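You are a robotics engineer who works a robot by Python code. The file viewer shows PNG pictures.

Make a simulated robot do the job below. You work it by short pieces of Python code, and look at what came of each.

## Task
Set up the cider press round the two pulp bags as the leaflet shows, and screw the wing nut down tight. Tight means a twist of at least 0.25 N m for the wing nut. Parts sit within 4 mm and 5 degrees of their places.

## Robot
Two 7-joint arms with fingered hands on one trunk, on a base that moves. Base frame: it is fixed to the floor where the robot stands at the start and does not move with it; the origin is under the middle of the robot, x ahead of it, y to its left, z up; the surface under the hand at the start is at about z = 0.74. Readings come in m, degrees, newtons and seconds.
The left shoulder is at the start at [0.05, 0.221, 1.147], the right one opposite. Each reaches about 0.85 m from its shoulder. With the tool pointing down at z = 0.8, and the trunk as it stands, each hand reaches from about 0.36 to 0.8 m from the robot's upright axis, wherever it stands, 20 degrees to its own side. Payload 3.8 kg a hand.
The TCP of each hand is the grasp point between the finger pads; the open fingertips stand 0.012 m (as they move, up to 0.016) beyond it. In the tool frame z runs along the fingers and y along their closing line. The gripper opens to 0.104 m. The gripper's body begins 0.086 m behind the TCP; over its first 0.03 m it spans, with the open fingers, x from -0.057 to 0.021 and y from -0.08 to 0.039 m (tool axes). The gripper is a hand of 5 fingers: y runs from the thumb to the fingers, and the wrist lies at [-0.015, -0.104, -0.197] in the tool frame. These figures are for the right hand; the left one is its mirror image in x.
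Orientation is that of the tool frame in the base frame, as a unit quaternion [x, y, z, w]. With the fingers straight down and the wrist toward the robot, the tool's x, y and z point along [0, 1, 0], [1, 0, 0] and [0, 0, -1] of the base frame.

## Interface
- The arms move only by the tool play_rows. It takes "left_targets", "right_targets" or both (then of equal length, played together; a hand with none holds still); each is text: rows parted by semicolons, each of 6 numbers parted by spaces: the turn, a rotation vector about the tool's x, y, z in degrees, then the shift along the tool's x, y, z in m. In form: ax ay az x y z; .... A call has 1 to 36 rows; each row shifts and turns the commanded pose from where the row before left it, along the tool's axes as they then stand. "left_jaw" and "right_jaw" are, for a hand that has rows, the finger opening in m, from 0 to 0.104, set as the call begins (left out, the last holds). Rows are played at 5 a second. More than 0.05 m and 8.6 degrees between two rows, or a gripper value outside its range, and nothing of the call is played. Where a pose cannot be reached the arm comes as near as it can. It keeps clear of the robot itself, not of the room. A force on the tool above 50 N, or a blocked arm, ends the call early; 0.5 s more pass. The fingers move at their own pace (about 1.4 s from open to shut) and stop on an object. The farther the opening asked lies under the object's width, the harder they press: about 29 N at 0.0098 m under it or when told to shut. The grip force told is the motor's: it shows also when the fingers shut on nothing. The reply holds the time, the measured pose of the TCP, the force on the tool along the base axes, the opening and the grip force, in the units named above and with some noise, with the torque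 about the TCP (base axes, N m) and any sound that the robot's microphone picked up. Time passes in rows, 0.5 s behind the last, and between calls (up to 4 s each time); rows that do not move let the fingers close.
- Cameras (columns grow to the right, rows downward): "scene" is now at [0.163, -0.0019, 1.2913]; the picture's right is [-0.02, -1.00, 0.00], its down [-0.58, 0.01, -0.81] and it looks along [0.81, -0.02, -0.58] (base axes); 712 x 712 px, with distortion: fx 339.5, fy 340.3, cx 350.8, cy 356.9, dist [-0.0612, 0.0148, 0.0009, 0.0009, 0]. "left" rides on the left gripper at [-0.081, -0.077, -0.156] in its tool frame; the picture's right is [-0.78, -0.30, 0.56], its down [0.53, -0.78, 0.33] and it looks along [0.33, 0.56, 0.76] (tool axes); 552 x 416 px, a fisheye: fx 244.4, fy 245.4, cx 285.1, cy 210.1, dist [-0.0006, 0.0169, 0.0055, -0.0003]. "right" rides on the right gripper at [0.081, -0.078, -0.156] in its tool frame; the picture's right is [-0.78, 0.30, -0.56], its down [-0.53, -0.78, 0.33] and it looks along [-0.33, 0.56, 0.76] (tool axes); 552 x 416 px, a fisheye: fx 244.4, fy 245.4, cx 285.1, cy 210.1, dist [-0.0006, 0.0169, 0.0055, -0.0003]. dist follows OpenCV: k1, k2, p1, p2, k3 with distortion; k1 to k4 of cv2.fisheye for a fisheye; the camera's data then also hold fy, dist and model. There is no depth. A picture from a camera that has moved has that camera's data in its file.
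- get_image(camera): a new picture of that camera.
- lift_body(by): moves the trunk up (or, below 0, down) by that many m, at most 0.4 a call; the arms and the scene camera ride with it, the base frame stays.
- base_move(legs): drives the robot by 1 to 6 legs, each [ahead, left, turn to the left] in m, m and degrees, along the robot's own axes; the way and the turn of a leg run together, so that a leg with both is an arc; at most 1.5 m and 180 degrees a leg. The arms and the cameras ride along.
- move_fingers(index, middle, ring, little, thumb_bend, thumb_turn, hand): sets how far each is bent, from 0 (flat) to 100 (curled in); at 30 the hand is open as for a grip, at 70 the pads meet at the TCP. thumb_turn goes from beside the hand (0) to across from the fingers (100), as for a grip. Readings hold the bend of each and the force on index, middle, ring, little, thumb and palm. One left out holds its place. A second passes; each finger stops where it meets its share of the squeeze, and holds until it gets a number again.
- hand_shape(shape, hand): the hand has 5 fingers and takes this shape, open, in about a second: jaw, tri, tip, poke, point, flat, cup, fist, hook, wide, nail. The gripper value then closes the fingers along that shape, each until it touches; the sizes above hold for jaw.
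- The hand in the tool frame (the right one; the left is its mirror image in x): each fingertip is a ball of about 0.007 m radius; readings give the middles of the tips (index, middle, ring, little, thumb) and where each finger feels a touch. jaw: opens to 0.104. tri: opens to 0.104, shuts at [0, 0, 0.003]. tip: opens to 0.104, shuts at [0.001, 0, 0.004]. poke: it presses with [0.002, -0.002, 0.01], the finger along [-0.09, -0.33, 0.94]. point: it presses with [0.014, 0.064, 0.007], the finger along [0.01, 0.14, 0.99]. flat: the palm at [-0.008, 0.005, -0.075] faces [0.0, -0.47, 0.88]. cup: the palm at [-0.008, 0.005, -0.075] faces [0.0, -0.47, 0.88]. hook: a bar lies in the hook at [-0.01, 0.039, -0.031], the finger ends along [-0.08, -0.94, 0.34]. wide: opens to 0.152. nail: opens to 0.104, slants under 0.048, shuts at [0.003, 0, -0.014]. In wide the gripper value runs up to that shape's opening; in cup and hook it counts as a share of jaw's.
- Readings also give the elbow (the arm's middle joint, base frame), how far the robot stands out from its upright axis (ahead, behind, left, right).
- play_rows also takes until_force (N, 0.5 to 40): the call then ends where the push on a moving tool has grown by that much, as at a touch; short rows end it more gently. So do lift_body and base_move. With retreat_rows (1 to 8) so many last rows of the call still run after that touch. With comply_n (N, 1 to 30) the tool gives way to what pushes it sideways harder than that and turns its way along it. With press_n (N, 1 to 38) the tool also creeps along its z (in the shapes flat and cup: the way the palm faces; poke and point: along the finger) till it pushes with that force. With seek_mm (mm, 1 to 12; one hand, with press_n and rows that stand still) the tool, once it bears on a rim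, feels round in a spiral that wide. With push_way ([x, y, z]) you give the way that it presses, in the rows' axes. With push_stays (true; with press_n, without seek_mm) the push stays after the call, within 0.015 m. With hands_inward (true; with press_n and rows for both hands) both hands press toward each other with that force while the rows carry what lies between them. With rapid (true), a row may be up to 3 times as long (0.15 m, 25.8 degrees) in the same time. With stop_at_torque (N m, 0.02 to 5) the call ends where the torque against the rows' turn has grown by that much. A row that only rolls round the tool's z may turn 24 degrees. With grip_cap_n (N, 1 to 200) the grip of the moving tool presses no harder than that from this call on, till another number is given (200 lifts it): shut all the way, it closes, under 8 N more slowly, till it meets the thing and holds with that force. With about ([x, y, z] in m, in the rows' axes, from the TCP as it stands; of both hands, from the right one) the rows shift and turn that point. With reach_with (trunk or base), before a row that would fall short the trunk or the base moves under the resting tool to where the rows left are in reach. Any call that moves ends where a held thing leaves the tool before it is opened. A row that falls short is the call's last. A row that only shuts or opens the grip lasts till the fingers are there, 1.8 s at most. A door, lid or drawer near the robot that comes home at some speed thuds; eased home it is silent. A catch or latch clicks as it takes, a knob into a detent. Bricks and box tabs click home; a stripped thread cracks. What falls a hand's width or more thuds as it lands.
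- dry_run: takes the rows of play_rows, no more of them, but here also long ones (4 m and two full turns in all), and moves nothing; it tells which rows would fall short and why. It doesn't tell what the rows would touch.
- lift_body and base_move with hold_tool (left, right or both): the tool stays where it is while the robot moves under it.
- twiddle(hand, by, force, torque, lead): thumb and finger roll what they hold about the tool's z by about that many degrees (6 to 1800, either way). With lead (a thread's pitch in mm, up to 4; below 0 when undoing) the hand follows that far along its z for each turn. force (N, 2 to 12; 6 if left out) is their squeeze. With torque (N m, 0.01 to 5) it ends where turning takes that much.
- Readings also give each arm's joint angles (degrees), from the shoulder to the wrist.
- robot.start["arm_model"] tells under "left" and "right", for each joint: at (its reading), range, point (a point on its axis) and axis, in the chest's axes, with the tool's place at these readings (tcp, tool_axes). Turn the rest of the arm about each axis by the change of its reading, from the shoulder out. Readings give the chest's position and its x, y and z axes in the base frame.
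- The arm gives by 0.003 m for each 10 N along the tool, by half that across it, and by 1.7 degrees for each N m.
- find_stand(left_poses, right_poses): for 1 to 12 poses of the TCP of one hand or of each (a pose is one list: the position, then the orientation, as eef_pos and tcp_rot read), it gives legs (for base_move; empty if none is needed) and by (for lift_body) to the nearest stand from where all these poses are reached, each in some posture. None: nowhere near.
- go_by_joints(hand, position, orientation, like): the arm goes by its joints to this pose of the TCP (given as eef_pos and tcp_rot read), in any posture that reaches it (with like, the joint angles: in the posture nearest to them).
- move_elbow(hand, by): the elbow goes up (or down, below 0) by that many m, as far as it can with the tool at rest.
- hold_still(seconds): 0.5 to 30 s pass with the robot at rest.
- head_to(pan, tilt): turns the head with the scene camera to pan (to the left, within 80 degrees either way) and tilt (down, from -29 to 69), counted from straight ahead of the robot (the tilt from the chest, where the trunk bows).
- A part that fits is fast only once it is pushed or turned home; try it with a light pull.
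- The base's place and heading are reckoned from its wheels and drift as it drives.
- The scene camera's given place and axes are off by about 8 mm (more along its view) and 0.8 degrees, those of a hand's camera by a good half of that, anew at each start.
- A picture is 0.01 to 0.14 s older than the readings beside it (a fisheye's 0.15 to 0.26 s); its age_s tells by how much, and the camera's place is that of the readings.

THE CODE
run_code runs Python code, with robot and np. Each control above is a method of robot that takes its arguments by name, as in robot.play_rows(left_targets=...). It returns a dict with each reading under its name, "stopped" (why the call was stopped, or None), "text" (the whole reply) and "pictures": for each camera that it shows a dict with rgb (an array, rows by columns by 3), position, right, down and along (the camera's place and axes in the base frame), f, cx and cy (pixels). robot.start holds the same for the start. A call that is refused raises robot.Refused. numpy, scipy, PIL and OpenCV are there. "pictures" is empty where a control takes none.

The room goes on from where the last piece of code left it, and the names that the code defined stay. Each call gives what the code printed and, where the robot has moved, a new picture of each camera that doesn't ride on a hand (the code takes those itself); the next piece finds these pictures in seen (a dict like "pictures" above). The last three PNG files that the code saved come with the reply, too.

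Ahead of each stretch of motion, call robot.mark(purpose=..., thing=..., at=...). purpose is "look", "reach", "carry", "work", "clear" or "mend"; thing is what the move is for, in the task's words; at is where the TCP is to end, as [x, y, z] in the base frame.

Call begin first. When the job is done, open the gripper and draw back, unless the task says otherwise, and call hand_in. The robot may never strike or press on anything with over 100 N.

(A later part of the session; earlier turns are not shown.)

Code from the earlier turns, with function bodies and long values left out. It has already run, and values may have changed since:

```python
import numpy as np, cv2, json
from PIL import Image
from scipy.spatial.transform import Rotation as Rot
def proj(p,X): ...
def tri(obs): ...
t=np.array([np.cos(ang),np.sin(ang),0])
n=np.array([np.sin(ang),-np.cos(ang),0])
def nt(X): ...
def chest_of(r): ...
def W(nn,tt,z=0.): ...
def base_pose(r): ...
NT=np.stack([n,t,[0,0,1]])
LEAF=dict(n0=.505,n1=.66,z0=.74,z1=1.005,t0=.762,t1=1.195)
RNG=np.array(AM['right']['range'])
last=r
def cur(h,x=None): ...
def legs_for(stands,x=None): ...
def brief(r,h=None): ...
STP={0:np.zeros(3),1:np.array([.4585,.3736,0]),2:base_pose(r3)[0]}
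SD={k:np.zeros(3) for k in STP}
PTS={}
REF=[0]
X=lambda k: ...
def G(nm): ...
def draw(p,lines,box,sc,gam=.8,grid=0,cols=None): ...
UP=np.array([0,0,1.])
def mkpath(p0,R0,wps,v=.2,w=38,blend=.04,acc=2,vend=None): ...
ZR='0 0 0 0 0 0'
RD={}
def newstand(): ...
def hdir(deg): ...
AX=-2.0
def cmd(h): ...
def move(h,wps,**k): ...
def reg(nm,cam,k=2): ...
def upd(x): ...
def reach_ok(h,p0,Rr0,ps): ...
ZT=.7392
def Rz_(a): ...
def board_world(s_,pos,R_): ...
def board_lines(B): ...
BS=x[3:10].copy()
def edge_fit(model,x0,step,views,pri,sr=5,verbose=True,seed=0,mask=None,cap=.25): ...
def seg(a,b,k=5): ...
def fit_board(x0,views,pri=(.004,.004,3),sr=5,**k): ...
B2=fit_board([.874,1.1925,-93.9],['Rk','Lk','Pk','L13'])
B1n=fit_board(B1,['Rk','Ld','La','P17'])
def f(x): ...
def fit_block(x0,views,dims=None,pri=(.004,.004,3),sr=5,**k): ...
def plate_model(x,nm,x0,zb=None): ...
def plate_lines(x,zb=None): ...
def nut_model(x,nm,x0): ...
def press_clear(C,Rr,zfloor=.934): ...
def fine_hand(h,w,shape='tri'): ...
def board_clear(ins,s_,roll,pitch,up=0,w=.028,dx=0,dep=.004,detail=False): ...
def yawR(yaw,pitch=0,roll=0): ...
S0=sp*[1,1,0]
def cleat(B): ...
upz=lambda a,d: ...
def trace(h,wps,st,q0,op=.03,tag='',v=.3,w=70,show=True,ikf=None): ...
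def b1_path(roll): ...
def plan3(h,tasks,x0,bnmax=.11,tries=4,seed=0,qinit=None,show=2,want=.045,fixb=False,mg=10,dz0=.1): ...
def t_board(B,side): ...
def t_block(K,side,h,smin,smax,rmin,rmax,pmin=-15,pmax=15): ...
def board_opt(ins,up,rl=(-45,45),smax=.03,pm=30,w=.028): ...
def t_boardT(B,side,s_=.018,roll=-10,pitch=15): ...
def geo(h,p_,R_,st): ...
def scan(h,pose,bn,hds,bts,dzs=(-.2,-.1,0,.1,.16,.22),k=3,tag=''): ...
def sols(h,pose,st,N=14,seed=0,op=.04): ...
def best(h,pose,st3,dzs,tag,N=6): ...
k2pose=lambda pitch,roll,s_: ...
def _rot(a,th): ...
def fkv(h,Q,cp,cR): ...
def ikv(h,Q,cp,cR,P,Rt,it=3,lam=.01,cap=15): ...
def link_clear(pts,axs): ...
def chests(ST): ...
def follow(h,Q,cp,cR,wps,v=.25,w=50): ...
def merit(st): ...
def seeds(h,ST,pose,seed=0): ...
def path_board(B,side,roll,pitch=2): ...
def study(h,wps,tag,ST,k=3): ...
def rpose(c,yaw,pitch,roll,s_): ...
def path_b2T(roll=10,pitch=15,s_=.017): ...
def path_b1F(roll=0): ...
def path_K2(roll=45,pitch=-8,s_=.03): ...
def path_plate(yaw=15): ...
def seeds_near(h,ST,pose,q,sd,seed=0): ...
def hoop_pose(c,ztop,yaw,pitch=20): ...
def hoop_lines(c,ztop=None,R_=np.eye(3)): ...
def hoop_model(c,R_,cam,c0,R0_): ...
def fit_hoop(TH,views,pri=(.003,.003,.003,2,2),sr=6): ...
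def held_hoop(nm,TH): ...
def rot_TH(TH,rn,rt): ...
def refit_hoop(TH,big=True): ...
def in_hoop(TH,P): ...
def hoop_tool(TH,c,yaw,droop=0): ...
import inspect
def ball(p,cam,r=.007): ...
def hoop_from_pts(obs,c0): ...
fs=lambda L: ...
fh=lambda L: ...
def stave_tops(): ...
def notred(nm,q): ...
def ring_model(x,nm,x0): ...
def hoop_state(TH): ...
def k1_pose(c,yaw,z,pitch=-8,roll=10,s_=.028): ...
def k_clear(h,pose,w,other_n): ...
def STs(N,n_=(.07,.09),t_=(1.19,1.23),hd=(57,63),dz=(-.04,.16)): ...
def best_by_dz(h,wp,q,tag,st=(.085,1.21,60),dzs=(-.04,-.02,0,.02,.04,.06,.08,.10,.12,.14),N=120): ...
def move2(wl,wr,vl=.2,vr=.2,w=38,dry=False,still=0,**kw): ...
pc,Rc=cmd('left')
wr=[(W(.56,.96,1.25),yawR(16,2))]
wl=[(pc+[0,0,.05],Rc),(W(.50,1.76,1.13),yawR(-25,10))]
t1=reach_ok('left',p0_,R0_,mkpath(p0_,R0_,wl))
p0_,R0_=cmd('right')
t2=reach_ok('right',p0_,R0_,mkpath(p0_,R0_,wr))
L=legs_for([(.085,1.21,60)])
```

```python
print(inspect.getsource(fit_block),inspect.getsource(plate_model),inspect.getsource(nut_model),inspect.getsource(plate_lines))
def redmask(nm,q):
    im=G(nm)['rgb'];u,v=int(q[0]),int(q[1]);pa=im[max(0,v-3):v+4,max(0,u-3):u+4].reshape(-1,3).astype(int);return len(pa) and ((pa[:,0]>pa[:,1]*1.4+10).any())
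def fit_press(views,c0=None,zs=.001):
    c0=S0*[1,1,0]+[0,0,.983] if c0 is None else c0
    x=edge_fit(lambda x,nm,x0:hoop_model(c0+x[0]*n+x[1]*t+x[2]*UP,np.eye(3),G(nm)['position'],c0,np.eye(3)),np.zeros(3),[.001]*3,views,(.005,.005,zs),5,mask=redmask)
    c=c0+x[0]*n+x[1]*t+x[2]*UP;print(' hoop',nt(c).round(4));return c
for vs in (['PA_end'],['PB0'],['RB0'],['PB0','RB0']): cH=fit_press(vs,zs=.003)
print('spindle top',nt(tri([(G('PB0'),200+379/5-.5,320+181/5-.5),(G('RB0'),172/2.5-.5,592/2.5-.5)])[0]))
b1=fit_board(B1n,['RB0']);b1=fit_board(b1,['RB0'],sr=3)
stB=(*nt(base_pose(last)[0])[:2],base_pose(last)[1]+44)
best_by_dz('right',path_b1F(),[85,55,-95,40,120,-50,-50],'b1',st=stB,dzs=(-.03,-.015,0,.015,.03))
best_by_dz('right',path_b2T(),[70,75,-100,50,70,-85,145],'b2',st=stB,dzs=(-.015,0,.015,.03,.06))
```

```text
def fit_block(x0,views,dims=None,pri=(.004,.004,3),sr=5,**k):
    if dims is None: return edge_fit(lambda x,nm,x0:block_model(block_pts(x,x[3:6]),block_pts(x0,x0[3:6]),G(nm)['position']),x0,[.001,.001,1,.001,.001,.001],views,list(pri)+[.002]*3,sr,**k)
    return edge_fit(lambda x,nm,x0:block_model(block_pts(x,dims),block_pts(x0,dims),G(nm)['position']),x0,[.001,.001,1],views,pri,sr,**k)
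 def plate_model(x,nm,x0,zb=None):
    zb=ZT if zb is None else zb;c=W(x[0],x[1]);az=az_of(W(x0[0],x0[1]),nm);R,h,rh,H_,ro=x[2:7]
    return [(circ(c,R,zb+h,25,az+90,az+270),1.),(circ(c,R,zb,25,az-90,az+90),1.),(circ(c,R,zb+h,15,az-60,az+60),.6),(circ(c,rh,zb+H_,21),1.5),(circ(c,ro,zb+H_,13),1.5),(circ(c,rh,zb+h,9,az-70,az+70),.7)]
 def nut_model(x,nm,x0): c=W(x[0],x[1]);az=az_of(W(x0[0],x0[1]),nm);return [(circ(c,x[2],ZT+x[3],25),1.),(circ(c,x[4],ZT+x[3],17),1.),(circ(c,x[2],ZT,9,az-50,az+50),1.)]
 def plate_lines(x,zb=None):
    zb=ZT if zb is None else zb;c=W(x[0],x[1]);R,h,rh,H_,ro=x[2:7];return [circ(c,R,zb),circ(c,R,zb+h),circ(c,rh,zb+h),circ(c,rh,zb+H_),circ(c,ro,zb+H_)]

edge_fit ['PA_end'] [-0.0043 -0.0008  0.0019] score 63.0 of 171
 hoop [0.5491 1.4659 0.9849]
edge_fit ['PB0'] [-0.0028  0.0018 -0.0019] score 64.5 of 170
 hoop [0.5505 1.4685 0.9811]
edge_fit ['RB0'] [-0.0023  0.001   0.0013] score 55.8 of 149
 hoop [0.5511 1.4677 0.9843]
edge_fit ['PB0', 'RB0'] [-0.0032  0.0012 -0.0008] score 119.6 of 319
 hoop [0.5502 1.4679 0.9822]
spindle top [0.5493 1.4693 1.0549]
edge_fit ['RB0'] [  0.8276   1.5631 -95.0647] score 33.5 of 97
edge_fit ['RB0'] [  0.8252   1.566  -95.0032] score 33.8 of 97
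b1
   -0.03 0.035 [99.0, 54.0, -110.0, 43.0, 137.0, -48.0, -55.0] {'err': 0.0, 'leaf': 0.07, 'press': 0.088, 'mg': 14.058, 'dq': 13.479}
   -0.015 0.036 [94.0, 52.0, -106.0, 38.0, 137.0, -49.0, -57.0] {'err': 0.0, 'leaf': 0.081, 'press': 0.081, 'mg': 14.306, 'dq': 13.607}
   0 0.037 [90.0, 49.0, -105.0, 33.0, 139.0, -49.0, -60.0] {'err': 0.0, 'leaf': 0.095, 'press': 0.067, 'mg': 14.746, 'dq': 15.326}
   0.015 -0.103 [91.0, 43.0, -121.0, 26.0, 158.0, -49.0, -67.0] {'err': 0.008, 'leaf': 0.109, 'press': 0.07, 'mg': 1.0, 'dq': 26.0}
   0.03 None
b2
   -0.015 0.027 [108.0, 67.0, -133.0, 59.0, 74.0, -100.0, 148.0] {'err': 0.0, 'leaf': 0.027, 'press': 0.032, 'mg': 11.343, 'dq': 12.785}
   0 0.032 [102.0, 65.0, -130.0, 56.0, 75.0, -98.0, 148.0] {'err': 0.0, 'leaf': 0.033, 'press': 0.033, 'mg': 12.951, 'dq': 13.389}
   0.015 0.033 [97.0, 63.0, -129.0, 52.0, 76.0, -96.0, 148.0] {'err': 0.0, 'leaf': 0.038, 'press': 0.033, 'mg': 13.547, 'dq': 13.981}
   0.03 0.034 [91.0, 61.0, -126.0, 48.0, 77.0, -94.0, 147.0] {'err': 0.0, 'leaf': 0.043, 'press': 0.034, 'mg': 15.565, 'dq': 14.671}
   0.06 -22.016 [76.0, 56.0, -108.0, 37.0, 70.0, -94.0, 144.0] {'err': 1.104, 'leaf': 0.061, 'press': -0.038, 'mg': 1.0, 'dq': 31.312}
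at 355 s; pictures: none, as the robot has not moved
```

```python
import itertools
for ins in 'ft':
  for w_ in (.022,.032):
    for up in (0,.008):
        res=[(board_clear(ins,s_,ro,pi,up=up,w=w_,dep=.006),s_,ro,pi) for s_ in (-.01,0,.01,.015,.02,.025,.03) for ro in (-10,0,10,20,30) for pi in (-20,-15,-10,-5,0,2,5,10,15,20)]
        res.sort(reverse=True)
        print(ins,w_,up,[(round(float(a)*1e3,1),b,c,d) for a,b,c,d in res[:4]],'| centred',[(round(float(a)*1e3,1),b,c,d) for a,b,c,d in res if abs(b)<=.01][:2])
```

```text
f 0.022 0 [(-0.4, 0.03, 0, 5), (-0.5, 0.025, 0, 2), (-1.0, 0.015, 10, 0), (-1.2, 0.02, 10, 5)] | centred [(-1.5, 0, 0, -5), (-1.7, 0.01, -10, -5)]
f 0.022 0.008 [(1.2, 0.02, 10, 2), (1.1, 0.03, 0, 5), (1.0, -0.01, 20, -5), (1.0, 0.01, -10, -5)] | centred [(1.0, -0.01, 20, -5), (1.0, 0.01, -10, -5)]
f 0.032 0 [(-1.7, 0.02, 10, 5), (-1.8, 0.03, 0, 10), (-2.3, 0.03, 0, 20), (-2.8, 0.025, 0, 5)] | centred [(-4.3, -0.01, 20, 0), (-4.4, 0, 0, 0)]
f 0.032 0.008 [(0.1, 0.025, 10, 10), (-0.4, 0.025, 10, 15), (-0.9, 0.02, 10, 2), (-1.3, 0.025, 10, 20)] | centred [(-1.5, 0, 0, -5), (-1.9, 0, 10, -5)]
t 0.022 0 [(-3.4, 0.02, 10, -20), (-3.9, 0.02, 10, -15), (-3.9, 0.03, 0, -20), (-4.1, 0.015, 10, -20)] | centred [(-6.0, 0.01, 10, -5), (-6.3, 0, -10, 5)]
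t 0.022 0.008 [(-0.7, 0.02, 10, -20), (-2.0, 0.02, 10, -15), (-2.9, 0.015, 10, -5), (-3.0, 0.025, 10, -20)] | centred [(-3.6, 0.01, 10, 0), (-4.2, 0, -10, 5)]
t 0.032 0 [(-3.9, 0.015, 10, -20), (-4.2, 0.015, 10, -15), (-4.5, 0.02, 10, -20), (-5.2, 0.015, 10, -10)] | centred [(-6.4, 0.01, 10, -5), (-7.4, 0.01, 10, 0)]
t 0.032 0.008 [(-3.9, 0.015, 10, -20), (-4.2, 0.015, 10, -15), (-4.3, 0.01, 20, -20), (-4.5, 0.02, 10, -20)] | centred [(-4.3, 0.01, 20, -20), (-5.2, 0.01, 20, -15)]
at 355 s; pictures: none, as the robot has not moved
```

```python
S0=W(.5500,1.4683);sp=S0.copy();B1n=b1.copy()
LEAF['t1']+=.004;LEAF['n0']-=.003;LEAF['n1']-=.003
upd(robot.lift_body(by=-.162));brief(last)
print(nt(np.array(last['right_elbow'])))
upd(robot.hand_shape(shape='tri',hand='right'))
reg('PB1','scene');reg('RB1','right')
cp,cR=chest_of(last);cp=cp[None];cR=cR[None]
Q,st=follow('right',np.array([last['right_joint angles']]),cp,cR,[cur('right')]+path_b1F());print(Q.round(),st)
b1=fit_board(B1n,['RB0','RB1']);b1=fit_board(b1,['RB1'],sr=3)
for vs in (['PB1'],['RB1'],['PB0','RB0','PB1','RB1']): cH=fit_press(vs,zs=.002)
Image.fromarray(draw(G('RB1'),hoop_lines(S0,.983)+board_lines(board_world(BS,W(b1[0],b1[1],ZT),Rz_(b1[2]))),(0,0,552,416),2.5)).save('b.png')
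```

```text
t 357.3 stopped None base [0.0746 1.2167] 58.1 chest [0.9102, 0.8246, 1.1444]
left nt [0.0058 1.7612 0.9689] F [-0.2, 0.6, -0.4] M [0.02, -0.02, 0.01] w 0.0582 g 0.0 [0.0, 0.0, 0.1, 0.0, 0.0, 0.1] q [-9.8, 52.9, 37.2, 132.0, 69.4, -75.4, 0.8]
right nt [0.7616 1.4941 1.0903] F [-0.2, 0.8, -0.9] M [-0.02, -0.01, -0.01] w 0.1038 g 0.0 [0.1, 0.0, 0.0, 0.0, 0.1, 0.0] q [73.3, 38.3, -0.2, 68.3, 48.5, -103.3, -29.4]
[0.5623 1.2347 1.0699]
[[  43.   40.   13.  125.   68. -114.    2.]] {'err': array([0.0168]), 'leaf': array([0.0539]), 'press': array([0.049]), 'table': array([0.0635]), 'mg': array([1.]), 'dq': array([14.23])}
edge_fit ['RB0', 'RB1'] [  0.826    1.5654 -95.0241] score 80.1 of 219
edge_fit ['RB1'] [  0.8266   1.5653 -95.7875] score 46.0 of 121
edge_fit ['PB1'] [-0.0013 -0.0014  0.0003] score 90.1 of 234
 hoop [0.5487 1.4669 0.9833]
edge_fit ['RB1'] [0.0014 0.0002 0.0003] score 70.7 of 268
 hoop [0.5514 1.4685 0.9833]
edge_fit ['PB0', 'RB0', 'PB1', 'RB1'] [ 0.0008  0.     -0.0012] score 276.4 of 817
 hoop [0.5508 1.4683 0.9818]
at 358 s; pictures: scene, b.png
```

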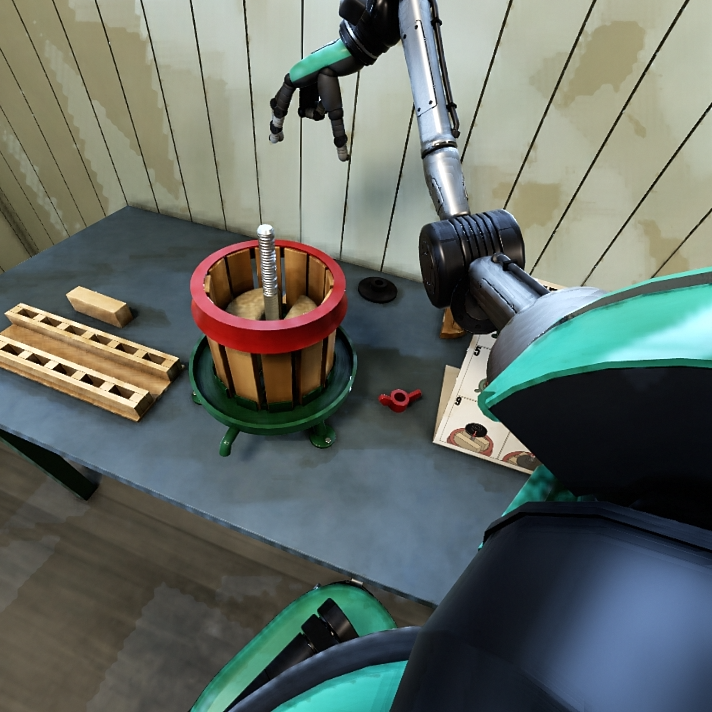

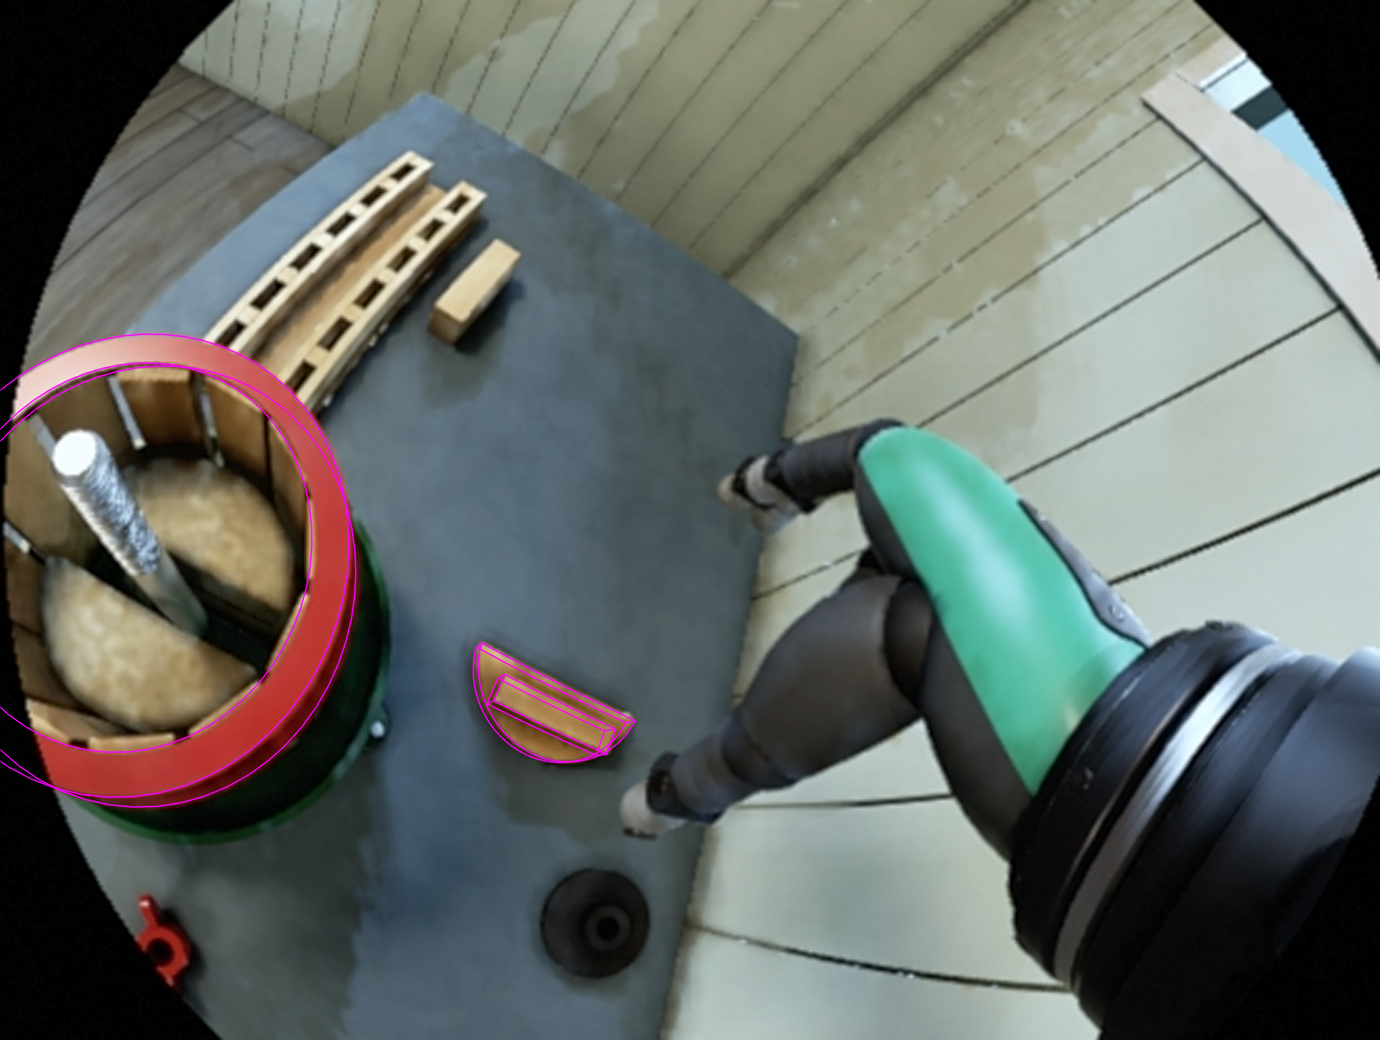

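```python
B1n=b1.copy();S0=W(.5506,1.4681);sp=S0.copy()
B2[:2]+=[-.003,.004]
def path_b1F(roll=0):
    a=rpose(cleat(B1n)+[0,0,ZT+.036],B1n[2]+180,0,roll,0);b=rpose(S0+hdir(AX-90)*.0444+[0,0,.953],AX+90,2,roll,0)
    return [upz(a,.05),a,upz(a,.05),(W(.76,1.45,1.03),b[1]),upz(b,.085),b,upz(b,.10)]
def family(h,pose,q,N=400,sd=(40,30,50,5,50,20,30),x=None):
    cp,cR=chest_of(last if x is None else x);cp=np.repeat(cp[None],N,0);cR=np.repeat(cR[None],N,0);rng=np.random.default_rng(0)
    Q=np.clip(np.array(q)+rng.normal(0,1,(N,7))*sd,RNG[:,0]+5,RNG[:,1]-5)
    Q,e,_,_=ikv(h,Q,cp,cR,pose[0][None],pose[1][None],it=25,lam=.03);Q,e,pts,_=ikv(h,Q,cp,cR,pose[0][None],pose[1][None],it=3);ok=e<1e-3
    return Q[ok],cp[ok],cR[ok],pts[ok][:,3]
P1=path_b1F();Q0,cp,cR,el=family('right',cur('right'),[75,55,-50,68,90,-80,-20])
Q1,s1=follow('right',Q0,cp,cR,[cur('right')]+P1)
P2=path_b2T();tr=[P1[-1],rpose(W(.68,1.36,1.07),20,10,5,0),rpose(W(.82,1.24,.95),-50,15,10,0)]
Q2,s2=follow('right',Q1,cp,cR,tr+P2)
o=np.argsort(Q0[:,2])[::-1]
for i in o[::max(1,len(o)//22)]: print(Q0[i].round(),'el',nt(el[i]).round(2),'m1 %.3f'%merit(s1)[i],[round(float(s1[k][i]),3) for k in('leaf','press','mg')],'m2 %.3f'%merit(s2)[i],[round(float(s2[k][i]),3) for k in('leaf','press','mg','err')])
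```

```text
[-43. 117.  58.  68. 120. -63. -26.] el [0.57 1.12 1.22] m1 -3.849 [0.133, 0.134, 1.0] m2 -1.351 [0.077, 0.041, 1.0, 0.071]
[  76.   23.   20.   68.   23. -111.  -41.] el [0.53 1.3  1.06] m1 -1.359 [0.058, 0.031, 1.0] m2 -0.257 [0.023, 0.032, 1.0, 0.016]
[  73.   37.    2.   68.   46. -104.  -31.] el [0.56 1.24 1.07] m1 -0.216 [0.056, 0.047, 1.0] m2 -0.266 [0.023, 0.032, 1.0, 0.016]
[  74.   42.   -5.   68.   54. -101.  -28.] el [0.57 1.22 1.07] m1 0.012 [0.051, 0.051, 4.619] m2 -0.427 [0.018, 0.031, 1.0, 0.024]
[ 75.  47. -13.  68.  61. -97. -25.] el [0.57 1.2  1.08] m1 0.034 [0.046, 0.054, 13.686] m2 -0.797 [0.003, 0.029, 1.0, 0.043]
[ 77.  51. -21.  68.  68. -93. -24.] el [0.58 1.19 1.09] m1 0.034 [0.045, 0.058, 13.686] m2 -0.748 [-0.006, 0.029, 1.0, 0.04]
[ 78.  53. -25.  68.  72. -91. -23.] el [0.58 1.18 1.1 ] m1 0.034 [0.046, 0.06, 13.686] m2 -0.673 [-0.007, 0.029, 1.0, 0.037]
[ 79.  54. -28.  68.  74. -90. -22.] el [0.58 1.17 1.1 ] m1 0.034 [0.046, 0.061, 13.694] m2 -1.423 [0.068, 0.04, 1.0, 0.074]
[ 80.  55. -30.  68.  75. -89. -22.] el [0.58 1.17 1.11] m1 0.034 [0.046, 0.062, 13.694] m2 -1.448 [0.068, 0.039, 1.0, 0.075]
[ 81.  56. -32.  68.  76. -88. -22.] el [0.58 1.17 1.11] m1 0.034 [0.046, 0.063, 13.694] m2 -1.538 [0.069, 0.039, 1.0, 0.08]
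[ 82.  57. -35.  68.  78. -87. -22.] el [0.58 1.16 1.11] m1 0.034 [0.047, 0.064, 13.695] m2 -1.648 [0.069, 0.038, 1.0, 0.085]
[ 84.  59. -39.  68.  81. -86. -21.] el [0.58 1.16 1.12] m1 0.034 [0.048, 0.066, 13.696] m2 -0.473 [-0.009, 0.03, 1.0, 0.027]
[ 86.  60. -43.  68.  83. -84. -21.] el [0.58 1.16 1.12] m1 0.034 [0.05, 0.067, 13.697] m2 -0.268 [-0.009, 0.031, 1.0, 0.016]
[ 90.  61. -49.  68.  87. -82. -21.] el [0.58 1.15 1.13] m1 0.034 [0.054, 0.069, 13.699] m2 -0.009 [-0.009, 0.031, 1.0, 0.003]
[ 92.  62. -53.  68.  89. -81. -21.] el [0.59 1.15 1.14] m1 0.034 [0.057, 0.071, 13.699] m2 -0.008 [-0.008, 0.031, 1.593, 0.0]
[ 96.  64. -59.  68.  92. -79. -21.] el [0.58 1.14 1.15] m1 0.034 [0.06, 0.072, 13.7] m2 -0.006 [-0.006, 0.032, 2.975, 0.0]
[100.  64. -66.  68.  94. -77. -21.] el [0.58 1.14 1.15] m1 0.034 [0.063, 0.074, 13.701] m2 -0.004 [-0.004, 0.032, 3.974, 0.0]
[104.  65. -72.  68.  97. -76. -21.] el [0.58 1.13 1.16] m1 0.034 [0.066, 0.075, 13.702] m2 -0.001 [-0.001, 0.032, 4.872, 0.0]
[108.  66. -78.  68. 100. -74. -22.] el [0.58 1.13 1.17] m1 0.034 [0.069, 0.076, 13.703] m2 0.002 [0.002, 0.032, 5.68, 0.0]
[115.  66. -88.  68. 104. -71. -22.] el [0.58 1.13 1.18] m1 0.034 [0.075, 0.078, 13.703] m2 0.008 [0.008, 0.033, 6.768, 0.0]
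[121.  66. -97.  68. 108. -69. -23.] el [0.58 1.13 1.19] m1 0.034 [0.081, 0.079, 13.704] m2 0.013 [0.013, 0.033, 7.56, 0.0]
[ 131.   65. -112.   68.  114.  -66.  -24.] el [0.58 1.12 1.21] m1 0.034 [0.09, 0.08, 13.704] m2 0.022 [0.023, 0.034, 8.994, 0.0]
at 358 s; pictures: none, as the robot has not moved
```

```python
Q0,cp,cR,el=family('right',cur('right'),[135,62,-120,68,118,-64,-25],sd=(20,10,20,2,10,10,10),N=200)
Q1,s1=follow('right',Q0,cp,cR,[cur('right')]+P1)
Q2,s2=follow('right',Q1,cp,cR,tr+P2)
o=np.argsort(Q0[:,2])[::-1]
for i in o[::max(1,len(o)//14)]: print(Q0[i].round(),'el',nt(el[i]).round(3),'m1 %.3f'%merit(s1)[i],[round(float(s1[k][i]),3) for k in('leaf','press','mg')],'m2 %.3f'%merit(s2)[i],[round(float(s2[k][i]),3) for k in('leaf','press','mg','err')])
def trace(h,q,wps,x=None,k=1):
    cp,cR=chest_of(last if x is None else x);Q=np.array([q],float)
    for a,b in zip(wps[:-1],wps[1:]):
        Q,s_=follow(h,Q,cp[None],cR[None],[a,b]);print(nt(b[0]).round(3),Q[0].round(),{k_:round(float(v_[0]),3) for k_,v_ in s_.items()})
    return Q[0]
i=o[len(o)//2];trace('right',Q0[i],[cur('right')]+P1+tr[1:]+P2)
```

```text
[103.  65. -71.  68.  97. -76. -21.] el [0.584 1.135 1.16 ] m1 0.034 [0.065, 0.075, 13.702] m2 -0.002 [-0.002, 0.032, 4.699, 0.0]
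[ 123.   66. -100.   68.  109.  -69.  -23.] el [0.579 1.125 1.194] m1 0.034 [0.083, 0.079, 13.704] m2 0.015 [0.015, 0.033, 7.852, 0.0]
[ 125.   65. -104.   68.  111.  -68.  -23.] el [0.578 1.124 1.199] m1 0.034 [0.085, 0.079, 13.704] m2 0.018 [0.018, 0.033, 8.329, 0.0]
[ 128.   65. -108.   68.  113.  -67.  -24.] el [0.577 1.123 1.205] m1 0.034 [0.088, 0.08, 13.704] m2 0.021 [0.021, 0.033, 8.749, 0.0]
[ 131.   65. -112.   68.  115.  -66.  -24.] el [0.576 1.122 1.209] m1 0.034 [0.091, 0.08, 13.704] m2 0.023 [0.024, 0.034, 9.044, 0.0]
[ 132.   65. -114.   68.  115.  -65.  -24.] el [0.575 1.122 1.211] m1 0.034 [0.092, 0.08, 13.704] m2 0.023 [0.025, 0.034, 9.158, 0.0]
[ 133.   64. -116.   68.  117.  -65.  -25.] el [0.574 1.122 1.214] m1 0.034 [0.092, 0.08, 13.704] m2 0.023 [0.026, 0.034, 9.355, 0.0]
[ 135.   64. -118.   68.  118.  -64.  -25.] el [0.574 1.122 1.217] m1 0.034 [0.093, 0.08, 13.704] m2 0.024 [0.028, 0.034, 9.55, 0.0]
[ 137.   63. -121.   68.  119.  -64.  -26.] el [0.573 1.122 1.221] m1 0.034 [0.094, 0.08, 13.704] m2 0.018 [0.03, 0.034, 7.092, 0.0]
[ 138.   63. -123.   68.  120.  -63.  -26.] el [0.572 1.122 1.224] m1 0.034 [0.094, 0.08, 13.704] m2 0.012 [0.031, 0.034, 4.828, 0.0]
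[ 140.   63. -126.   68.  122.  -62.  -26.] el [0.57  1.122 1.228] m1 0.033 [0.095, 0.08, 13.342] m2 0.003 [0.033, 0.035, 1.0, 0.0]
[ 141.   62. -129.   68.  124.  -62.  -27.] el [0.569 1.122 1.232] m1 0.026 [0.096, 0.081, 10.471] m2 0.003 [0.035, 0.035, 1.0, 0.002]
[ 143.   61. -131.   68.  125.  -61.  -27.] el [0.568 1.122 1.235] m1 0.019 [0.097, 0.081, 7.788] m2 -0.001 [0.036, 0.035, 1.0, 0.003]
[ 145.   60. -135.   68.  128.  -60.  -28.] el [0.566 1.123 1.242] m1 0.007 [0.098, 0.081, 2.849] m2 -0.094 [0.036, 0.035, 1.0, 0.008]
[ 147.   59. -139.   68.  130.  -59.  -29.] el [0.563 1.124 1.248] m1 -0.056 [0.099, 0.081, 1.0] m2 -0.129 [0.036, 0.035, 1.0, 0.009]
[0.822 1.521 0.825] [  93.   47. -112.   33.  143.  -49.  -59.] {'err': 0.0, 'leaf': 0.095, 'press': 0.1, 'table': 0.176, 'mg': 21.049, 'dq': 13.746}
[0.822 1.521 0.775] [  83.   38. -107.   16.  149.  -52.  -68.] {'err': 0.001, 'leaf': 0.105, 'press': 0.056, 'table': 0.125, 'mg': 13.791, 'dq': 17.074}
[0.822 1.521 0.825] [  93.   47. -112.   33.  143.  -49.  -59.] {'err': 0.0, 'leaf': 0.095, 'press': 0.1, 'table': 0.176, 'mg': 20.844, 'dq': 17.057}
[0.76 1.45 1.03] [ 134.   75. -121.   77.  118.  -62.  -33.] {'err': 0.0, 'leaf': 0.1, 'press': 0.134, 'table': 0.218, 'mg': 25.446, 'dq': 16.538}
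[0.549 1.424 1.038] [ 146.   95. -118.  127.   95.  -68.    6.] {'err': 0.0, 'leaf': 0.126, 'press': 0.187, 'table': 0.286, 'mg': 16.559, 'dq': 12.616}
[0.549 1.424 0.953] [ 138.   99. -126.  130.   85.  -57.    5.] {'err': 0.0, 'leaf': 0.121, 'press': 0.132, 'table': 0.267, 'mg': 13.701, 'dq': 5.813}
[0.549 1.424 1.053] [ 147.   94. -117.  126.   97.  -70.    6.] {'err': 0.0, 'leaf': 0.123, 'press': 0.166, 'table': 0.276, 'mg': 14.804, 'dq': 6.752}
[0.68 1.36 1.07] [ 146.  100. -113.  129.   57.  -89.   64.] {'err': 0.0, 'leaf': 0.121, 'press': 0.198, 'table': 0.262, 'mg': 13.094, 'dq': 8.531}
[0.82 1.24 0.95] [ 132.   87. -130.  101.   42. -105.  123.] {'err': 0.0, 'leaf': 0.1, 'press': 0.085, 'table': 0.254, 'mg': 10.055, 'dq': 7.593}
[0.85  1.153 0.832] [ 106.   66. -134.   59.   76.  -99.  149.] {'err': 0.0, 'leaf': 0.048, 'press': 0.076, 'table': 0.144, 'mg': 9.663, 'dq': 12.02}
[0.85  1.153 0.772] [  94.   60. -133.   49.   82.  -91.  150.] {'err': 0.0, 'leaf': 0.026, 'press': 0.138, 'table': 0.084, 'mg': 13.5, 'dq': 6.277}
[0.85  1.153 0.832] [ 107.   66. -134.   59.   76.  -99.  149.] {'err': 0.0, 'leaf': 0.037, 'press': 0.138, 'table': 0.114, 'mg': 12.719, 'dq': 6.417}
[0.8  1.32 0.93] [ 134.   82. -136.  107.   41.  -93.  120.] {'err': 0.0, 'leaf': 0.058, 'press': 0.034, 'table': 0.157, 'mg': 9.825, 'dq': 11.118}
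[0.7  1.47 1.05] [ 146.   91. -126.  110.   78.  -51.   33.] {'err': 0.0, 'leaf': 0.115, 'press': 0.057, 'table': 0.246, 'mg': 11.534, 'dq': 12.737}
[0.57  1.512 1.05 ] [ 145.   84. -127.  114.  107.  -45.    2.] {'err': 0.0, 'leaf': 0.13, 'press': 0.151, 'table': 0.294, 'mg': 20.331, 'dq': 8.017}
[0.57  1.512 0.95 ] [ 136.   85. -134.  116.  102.  -30.   -2.] {'err': 0.0, 'leaf': 0.127, 'press': 0.079, 'table': 0.273, 'mg': 12.867, 'dq': 7.56}
[0.57  1.512 1.07 ] [ 146.   83. -125.  113.  108.  -47.    2.] {'err': 0.0, 'leaf': 0.134, 'press': 0.104, 'table': 0.294, 'mg': 15.839, 'dq': 6.121}
at 358 s; pictures: none, as the robot has not moved
```

```python
upd(robot.move_elbow(hand='right',by=.14));brief(last,'right');print(nt(np.array(last['right_elbow'])))
def path_b1F(roll=0,pi=3):
    a=rpose(cleat(B1n)+[0,0,ZT+.0365],B1n[2]+180,pi,roll,0);b=rpose(S0+hdir(AX-90)*.0444+[0,0,.953],AX+90,pi,roll,0)
    return [upz(a,.05),a,upz(a,.05),(W(.76,1.45,1.03),b[1]),upz(b,.085),b,upz(b,.10)]
P1=path_b1F()
pc,Rc=cmd('right');print(reach_ok('right',pc,Rc,mkpath(pc,Rc,P1[:2])))
trace('right',last['right_joint angles'],[cur('right')]+P1+tr[1:]+P2)
```

```text
t 361.0 stopped None base [0.0748 1.2169] 58.1 chest [0.9119, 0.8245, 1.145]
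right nt [0.7637 1.4965 1.0876] F [-1.3, 0.4, -0.4] M [0.02, 0.0, -0.01] w 0.1022 g 0.0 [0.0, 0.0, 0.0, 0.0, 0.0, 0.1] q [126.7, 65.5, -105.6, 68.2, 111.5, -67.3, -23.2]
[0.5791 1.1216 1.2007]
every row is in reach
right fingertips at the last pose, as now bent (base frame): [[1.687, 0.567, 0.776], [1.699, 0.554, 0.775], [1.656, 0.497, 0.831], [1.663, 0.487, 0.836], [1.602, 0.484, 0.771]]
[0.822 1.521 0.826] [  89.   50. -101.   37.  136.  -47.  -58.] {'err': 0.0, 'leaf': 0.08, 'press': 0.104, 'table': 0.17, 'mg': 27.881, 'dq': 12.131}
[0.822 1.521 0.776] [ 82.  43. -97.  24. 142. -48. -67.] {'err': 0.0, 'leaf': 0.084, 'press': 0.071, 'table': 0.119, 'mg': 21.783, 'dq': 13.025}
[0.822 1.521 0.826] [  90.   50. -102.   37.  136.  -47.  -59.] {'err': 0.0, 'leaf': 0.08, 'press': 0.104, 'table': 0.17, 'mg': 27.596, 'dq': 13.026}
[0.76 1.45 1.03] [ 123.   77. -106.   77.  114.  -64.  -32.] {'err': 0.0, 'leaf': 0.086, 'press': 0.133, 'table': 0.213, 'mg': 33.428, 'dq': 14.776}
[0.549 1.424 1.038] [ 130.   95. -103.  128.   96.  -66.    6.] {'err': 0.0, 'leaf': 0.131, 'press': 0.187, 'table': 0.29, 'mg': 15.983, 'dq': 12.556}
[0.549 1.424 0.953] [ 123.   98. -112.  131.   86.  -54.    5.] {'err': 0.0, 'leaf': 0.129, 'press': 0.131, 'table': 0.278, 'mg': 13.241, 'dq': 6.292}
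[0.549 1.424 1.053] [ 131.   94. -102.  127.   97.  -68.    6.] {'err': 0.0, 'leaf': 0.129, 'press': 0.167, 'table': 0.283, 'mg': 14.272, 'dq': 7.346}
[0.68 1.36 1.07] [130.  99. -99. 129.  59. -87.  66.] {'err': 0.0, 'leaf': 0.131, 'press': 0.198, 'table': 0.275, 'mg': 12.748, 'dq': 8.808}
[0.82 1.24 0.95] [ 117.   87. -114.  101.   41. -106.  123.] {'err': 0.0, 'leaf': 0.098, 'press': 0.085, 'table': 0.254, 'mg': 9.476, 'dq': 7.276}
[0.85  1.153 0.832] [  98.   68. -119.   59.   69. -102.  148.] {'err': 0.0, 'leaf': 0.039, 'press': 0.076, 'table': 0.143, 'mg': 8.389, 'dq': 12.016}
[0.85  1.153 0.772] [  88.   62. -120.   49.   74.  -94.  149.] {'err': 0.0, 'leaf': 0.016, 'press': 0.138, 'table': 0.084, 'mg': 16.825, 'dq': 5.253}
[0.85  1.153 0.832] [  98.   68. -120.   59.   69. -102.  148.] {'err': 0.0, 'leaf': 0.028, 'press': 0.138, 'table': 0.113, 'mg': 12.934, 'dq': 5.349}
[0.8  1.32 0.93] [ 118.   83. -119.  107.   38.  -94.  119.] {'err': 0.0, 'leaf': 0.048, 'press': 0.033, 'table': 0.157, 'mg': 11.784, 'dq': 11.112}
[0.7  1.47 1.05] [ 129.   91. -109.  110.   78.  -51.   33.] {'err': 0.0, 'leaf': 0.112, 'press': 0.057, 'table': 0.246, 'mg': 24.511, 'dq': 13.189}
[0.57  1.512 1.05 ] [ 128.   85. -109.  114.  105.  -46.    3.] {'err': 0.0, 'leaf': 0.131, 'press': 0.151, 'table': 0.294, 'mg': 29.587, 'dq': 7.564}
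[0.57  1.512 0.95 ] [ 119.   86. -117.  116.  100.  -32.   -1.] {'err': 0.0, 'leaf': 0.124, 'press': 0.079, 'table': 0.274, 'mg': 28.234, 'dq': 7.391}
[0.57  1.512 1.07 ] [ 130.   84. -108.  113.  106.  -49.    3.] {'err': 0.0, 'leaf': 0.128, 'press': 0.104, 'table': 0.294, 'mg': 28.147, 'dq': 5.953}
at 361 s; pictures: scene
```

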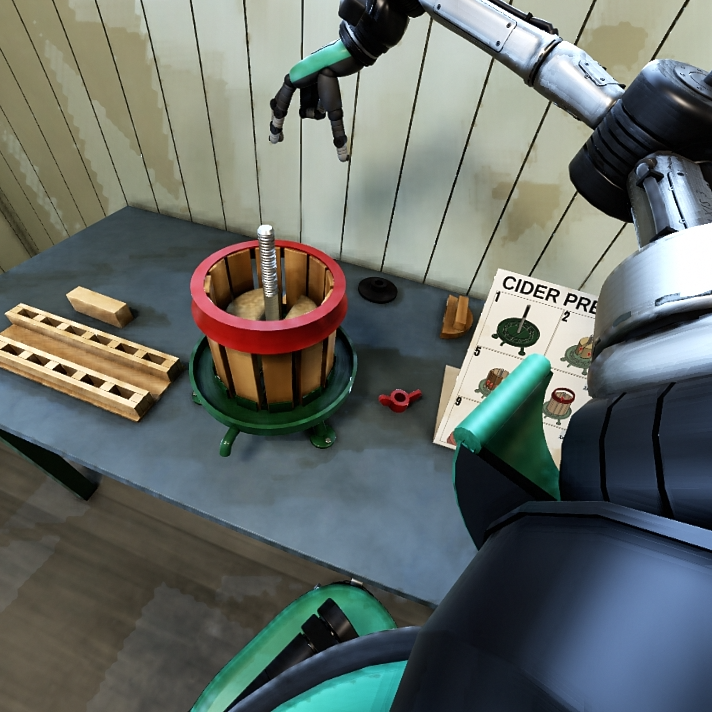

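```python
robot.mark(purpose='reach',thing='half-board 1',at=[float(v) for v in P1[1][0]])
move('right',[upz(P1[1],.14),upz(P1[1],.035)],jaw=.05,v=.2,still=1)
reg('Rk','right')
b1=fit_board(B1n,['Rk'],sr=6);b1=fit_board(b1,['Rk'],sr=3)
def tipballs(h,nm,idx=(0,1,4)):
    pt,Rt=cur(h,RD[nm]);return [ball(q,G(nm)['position']) for q in (pt+np.array(RD[nm][h+'_fingertips'])@Rt.T)[list(idx)]]
def blines(x,z=None): return board_lines(board_world(BS,W(x[0],x[1],ZT if z is None else z),Rz_(x[2])))
Image.fromarray(draw(G('Rk'),blines(b1)+tipballs('right','Rk'),(150,120,420,380),4)).save('b.png')
```

```text
t 364.2 stopped None base [0.0747 1.2168] 58.1 chest [0.9122, 0.8238, 1.147]
right nt [0.8229 1.5216 0.8102] F [0.2, 0.1, 0.3] M [0.02, 0.01, -0.01] w 0.0491 g 0.2 [0.1, 0.0, 0.1, 0.0, 0.2, 0.0] q [86.2, 48.1, -98.4, 32.7, 136.0, -47.6, -60.6]
  * right joints allow a turn about the tool's z of [20.0, 0.0]
   off target mm [ 0.7  0.5 -0.5] deg 0.34
edge_fit ['Rk'] [  0.827    1.5658 -94.8552] score 82.6 of 257
edge_fit ['Rk'] [  0.827    1.5658 -94.8552] score 81.6 of 256
at 364 s; pictures: scene, b.png
```

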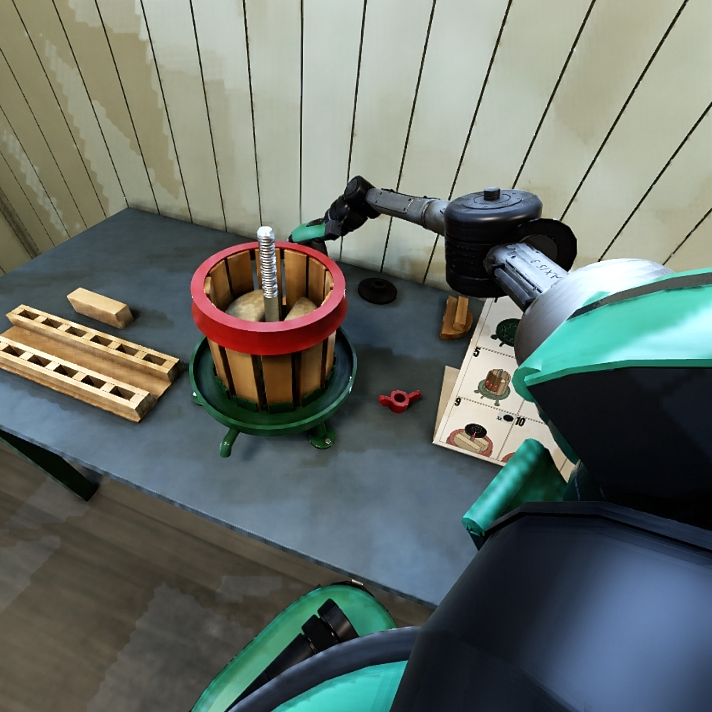

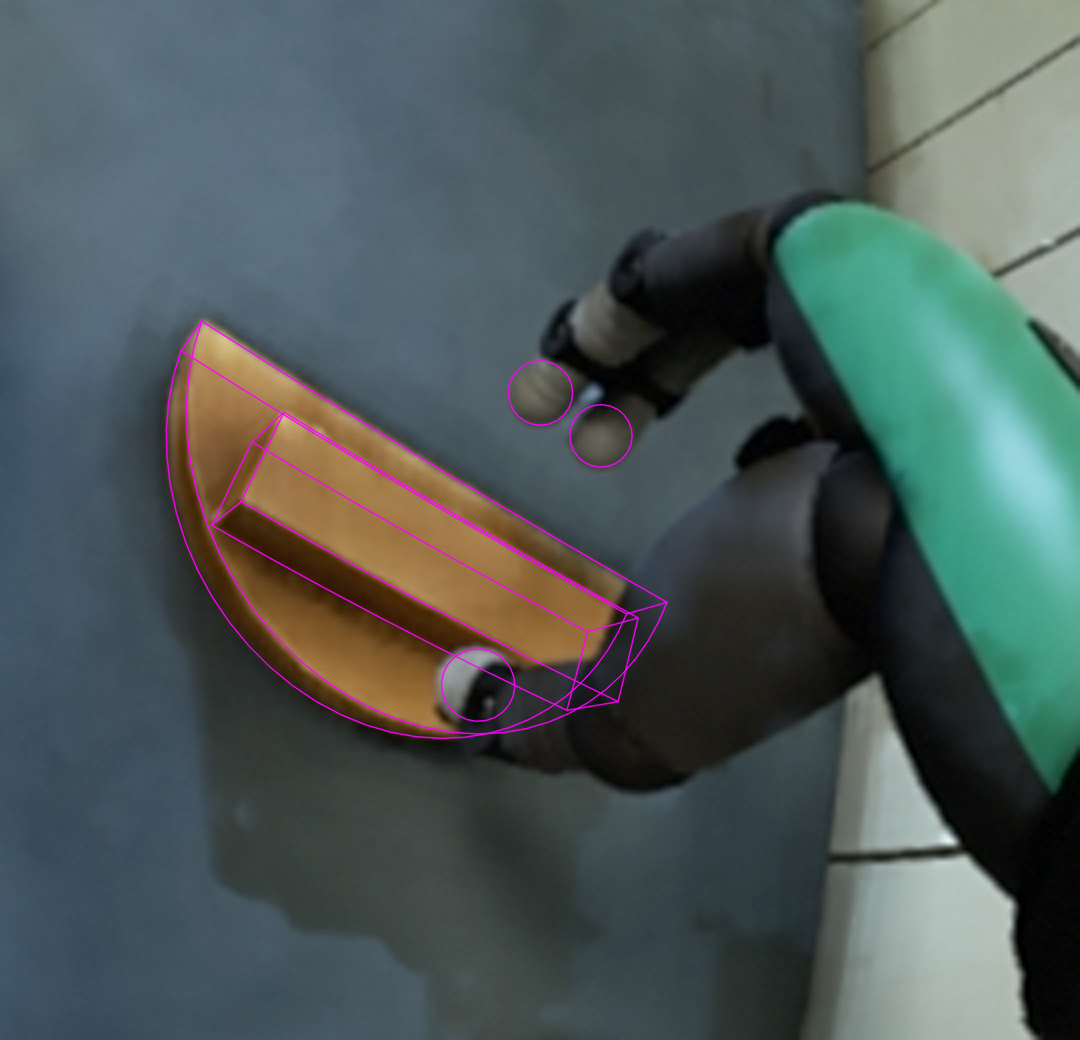

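```python
B1n=b1.copy();P1=path_b1F()
a=upz(P1[1],-.0005)
move('right',[a],v=.08,acc=1)
upd(robot.play_rows(right_targets=ZR,right_jaw=0.,grip_cap_n=12));brief(last,'right')
if min(last['right_finger forces'][4],sum(last['right_finger forces'][:2]))<8: upd(robot.play_rows(right_targets=ZR));brief(last,'right')
reg('Rk','right');bg=fit_board(B1n,['Rk'],sr=4)
print(last['right_fingertips'])
Image.fromarray(draw(G('Rk'),blines(bg)+tipballs('right','Rk'),(150,120,420,380),4)).save('b.png')
```

```text
t 365.5 stopped None base [0.0747 1.2168] 58.1 chest [0.9113, 0.8242, 1.1439]
right nt [0.825  1.5199 0.7763] F [-0.8, -0.3, -0.9] M [0.02, -0.03, 0.02] w 0.0491 g 0.2 [0.0, 0.0, 0.0, 0.0, 0.0, 0.0] q [80.4, 40.7, -92.4, 18.7, 138.5, -51.3, -69.5]
  * right joints allow a turn about the tool's z of [20.0, 0.0]
   off target mm [ 1.8 -1.7  1.1] deg 0.18
t 367.4 stopped None base [0.0747 1.2168] 58.1 chest [0.9114, 0.8243, 1.1438]
right nt [0.8249 1.5199 0.776 ] F [1.1, 0.3, -0.5] M [0.01, 0.01, -0.06] w 0.0202 g 12.0 [6.0, 4.8, 0.1, 0.0, 10.8, 0.1] q [80.4, 40.7, -92.5, 18.7, 138.5, -51.2, -69.5]
  * left_mean force [-0.01, 0.06, 0.0]
  * right_mean force [-0.04, -0.05, 0.19]
  * right_touch [[0.0097, 0.0103, 0.0035], [-0.0091, 0.0112, 0.0028], None, None, [-0.0003, -0.0131, 0.003]]
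  * right joints allow a turn about the tool's z of [20.0, 0.0]
edge_fit ['Rk'] [  0.8282   1.5632 -95.667 ] score 80.4 of 285
[[0.01, 0.0164, 0.0031], [-0.0087, 0.0167, 0.0028], [-0.0249, -0.0065, -0.0596], [-0.036, -0.0079, -0.0657], [-0.0001, -0.018, 0.0024]]
at 367 s; pictures: scene, b.png
```

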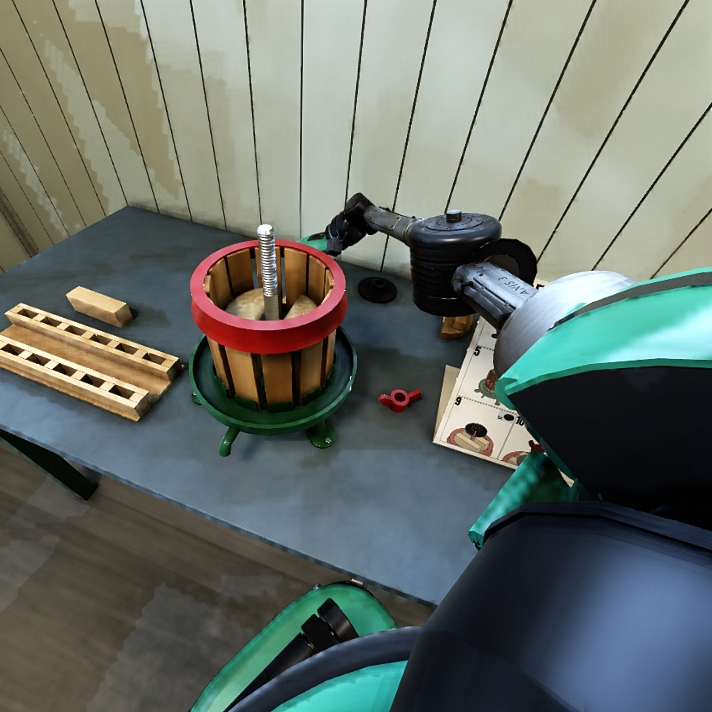

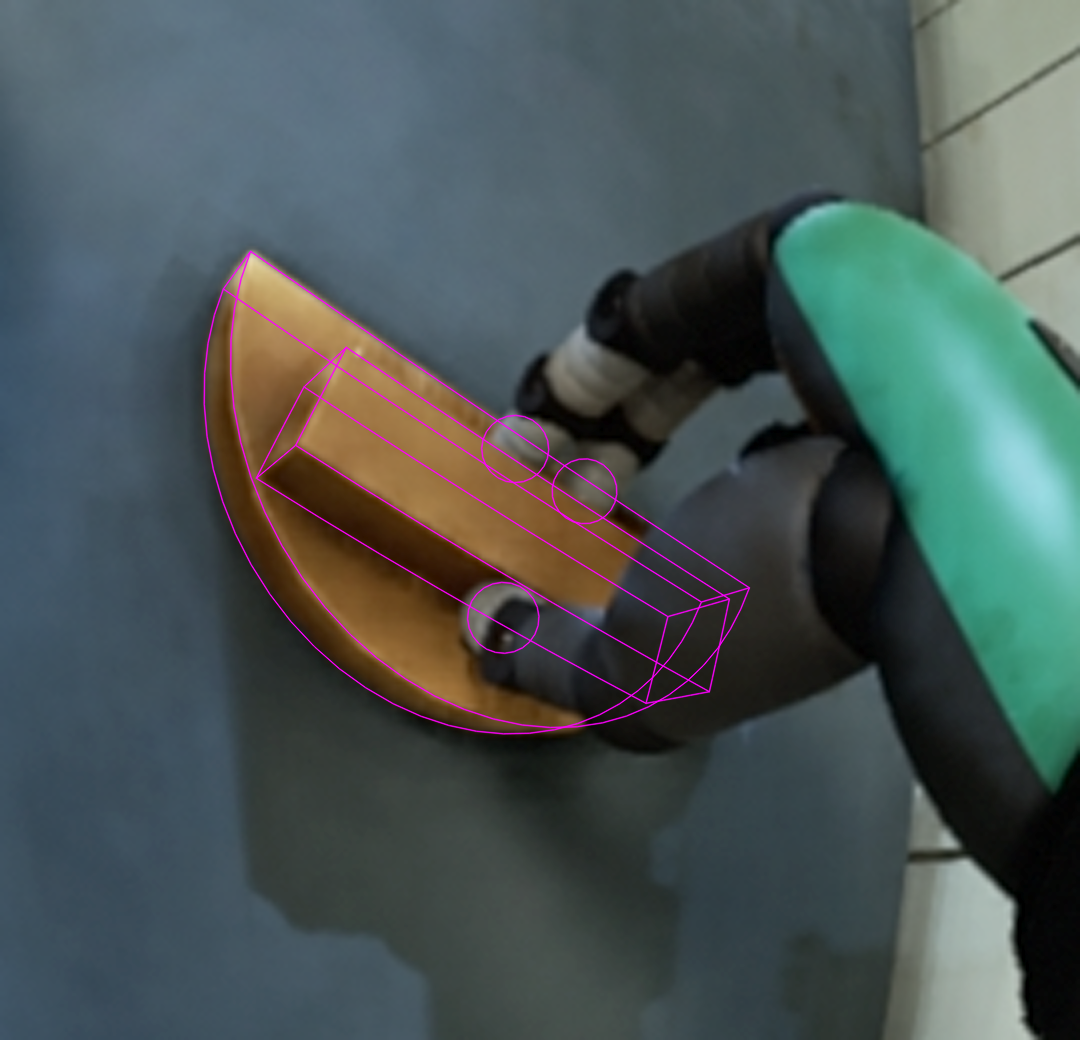

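```python
def in_tool(h,pos,R_,nm=None):
    pt,Rt=cur(h) if nm is None else cur(h,RD[nm]);return (Rt.T@(pos-pt),Rt.T@R_)
def held(h,T,nm=None):
    pt,Rt=cur(h) if nm is None else cur(h,RD[nm]);return pt+Rt@T[0],Rt@T[1]
def tool_for(T,pos,R_): Rt=R_@T[1].T;return pos-Rt@T[0],Rt
def ypr(R_):
    x_=nt(R_[:,0]);return round(float(np.degrees(np.arctan2(x_[1],x_[0]))),1),(NT@R_[:,2]).round(3)[:2]
def hand_mask(h,shape='tri',grow=.002):
    def m(nm,q):
        if nm not in HM:
            pt,Rt=cur(h,RD[nm]);C,Rr=fine_hand(h,max(RD[nm][h+'_gripper_width'],.014),shape);C=C[:-2]@Rt.T+pt;Rr=Rr[:-2];p_=G(nm);uv=proj(p_,C);d=np.linalg.norm(C-p_['position'],axis=1);HM[nm]=(uv,(Rr+grow)/d*p_['f'])
        uv,r_=HM[nm];H_,W_=G(nm)['rgb'].shape[:2]
        return 3<q[0]<W_-3 and 3<q[1]<H_-3 and (np.linalg.norm(uv-q,axis=1)>r_).all()
    return m
HM={}
def fit_held(h,T,model,views,pri=(.002,.002,.002,2,2,2),sr=5,mask=None):
    for v_ in views: HM.pop(v_,None)
    pt,Rt=cur(h,RD[views[0]]);c0,R0_=pt+Rt@T[0],Rt@T[1]
    def mk(x): Q_=Rot.from_rotvec(np.radians(x[3]*n+x[4]*t+x[5]*UP)).as_matrix();return pt+Q_@(c0-pt)+x[0]*n+x[1]*t+x[2]*UP,Q_@R0_
    hm=hand_mask(h);m_=hm if mask is None else (lambda nm,q:hm(nm,q) and mask(nm,q))
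    x=edge_fit(lambda x,nm,x0:model(*mk(x),G(nm)['position'],c0,R0_),np.zeros(6),[.001]*3+[.5]*3,views,pri,sr,mask=m_);c,R_=mk(x)
    print(' held at',nt(c).round(4),ypr(R_));return (Rt.T@(c-pt),Rt.T@R_)
def held_board(h,T,nm): return board_lines(board_world(BS,*held(h,T,nm)))
TB=in_tool('right',W(bg[0],bg[1],ZT),Rz_(bg[2]))
bp=lambda dn_,dt_,z,yw: tool_for(TB,S0*[1,1,0]+dn_*n+dt_*t+[0,0,z],Rz_(yw))
pc,Rc=cmd('right');yw=AX-90
wps=[(pc+[0,0,.05],Rc),bp(.225,-.005,.995,yw),bp(.10,-.025,1.012,yw),bp(0,-.006,1.0,yw)]
ps=mkpath(pc,Rc,wps,.17,38);print(reach_ok('right',pc,Rc,ps)[:100])
for p_,R_ in ps:
    L_=np.vstack([seg(*l,12) if len(l)==2 else l for l in board_lines(board_world(BS,p_+R_@TB[0],R_@TB[1]))])-S0*[1,1,0];a_,b_,_=press_clear(L_,0);print(round(a_.min(),3),round(b_.min(),3),end=' | ')
```

```text
every row is in reach
right fingertips at the last pose, as now bent (base frame): [[1.386, 0.657, 1
0.109 0.206 | 0.108 0.205 | 0.103 0.2 | 0.094 0.191 | 0.083 0.18 | 0.073 0.17 | 0.064 0.161 | 0.056 0.153 | 0.048 0.145 | 0.034 0.129 | 0.021 0.104 | 0.021 0.075 | 0.025 0.048 | 0.027 0.026 | 0.024 0.018 | 0.021 0.014 | 0.018 0.011 | 0.017 0.011 |
at 367 s; pictures: scene
```

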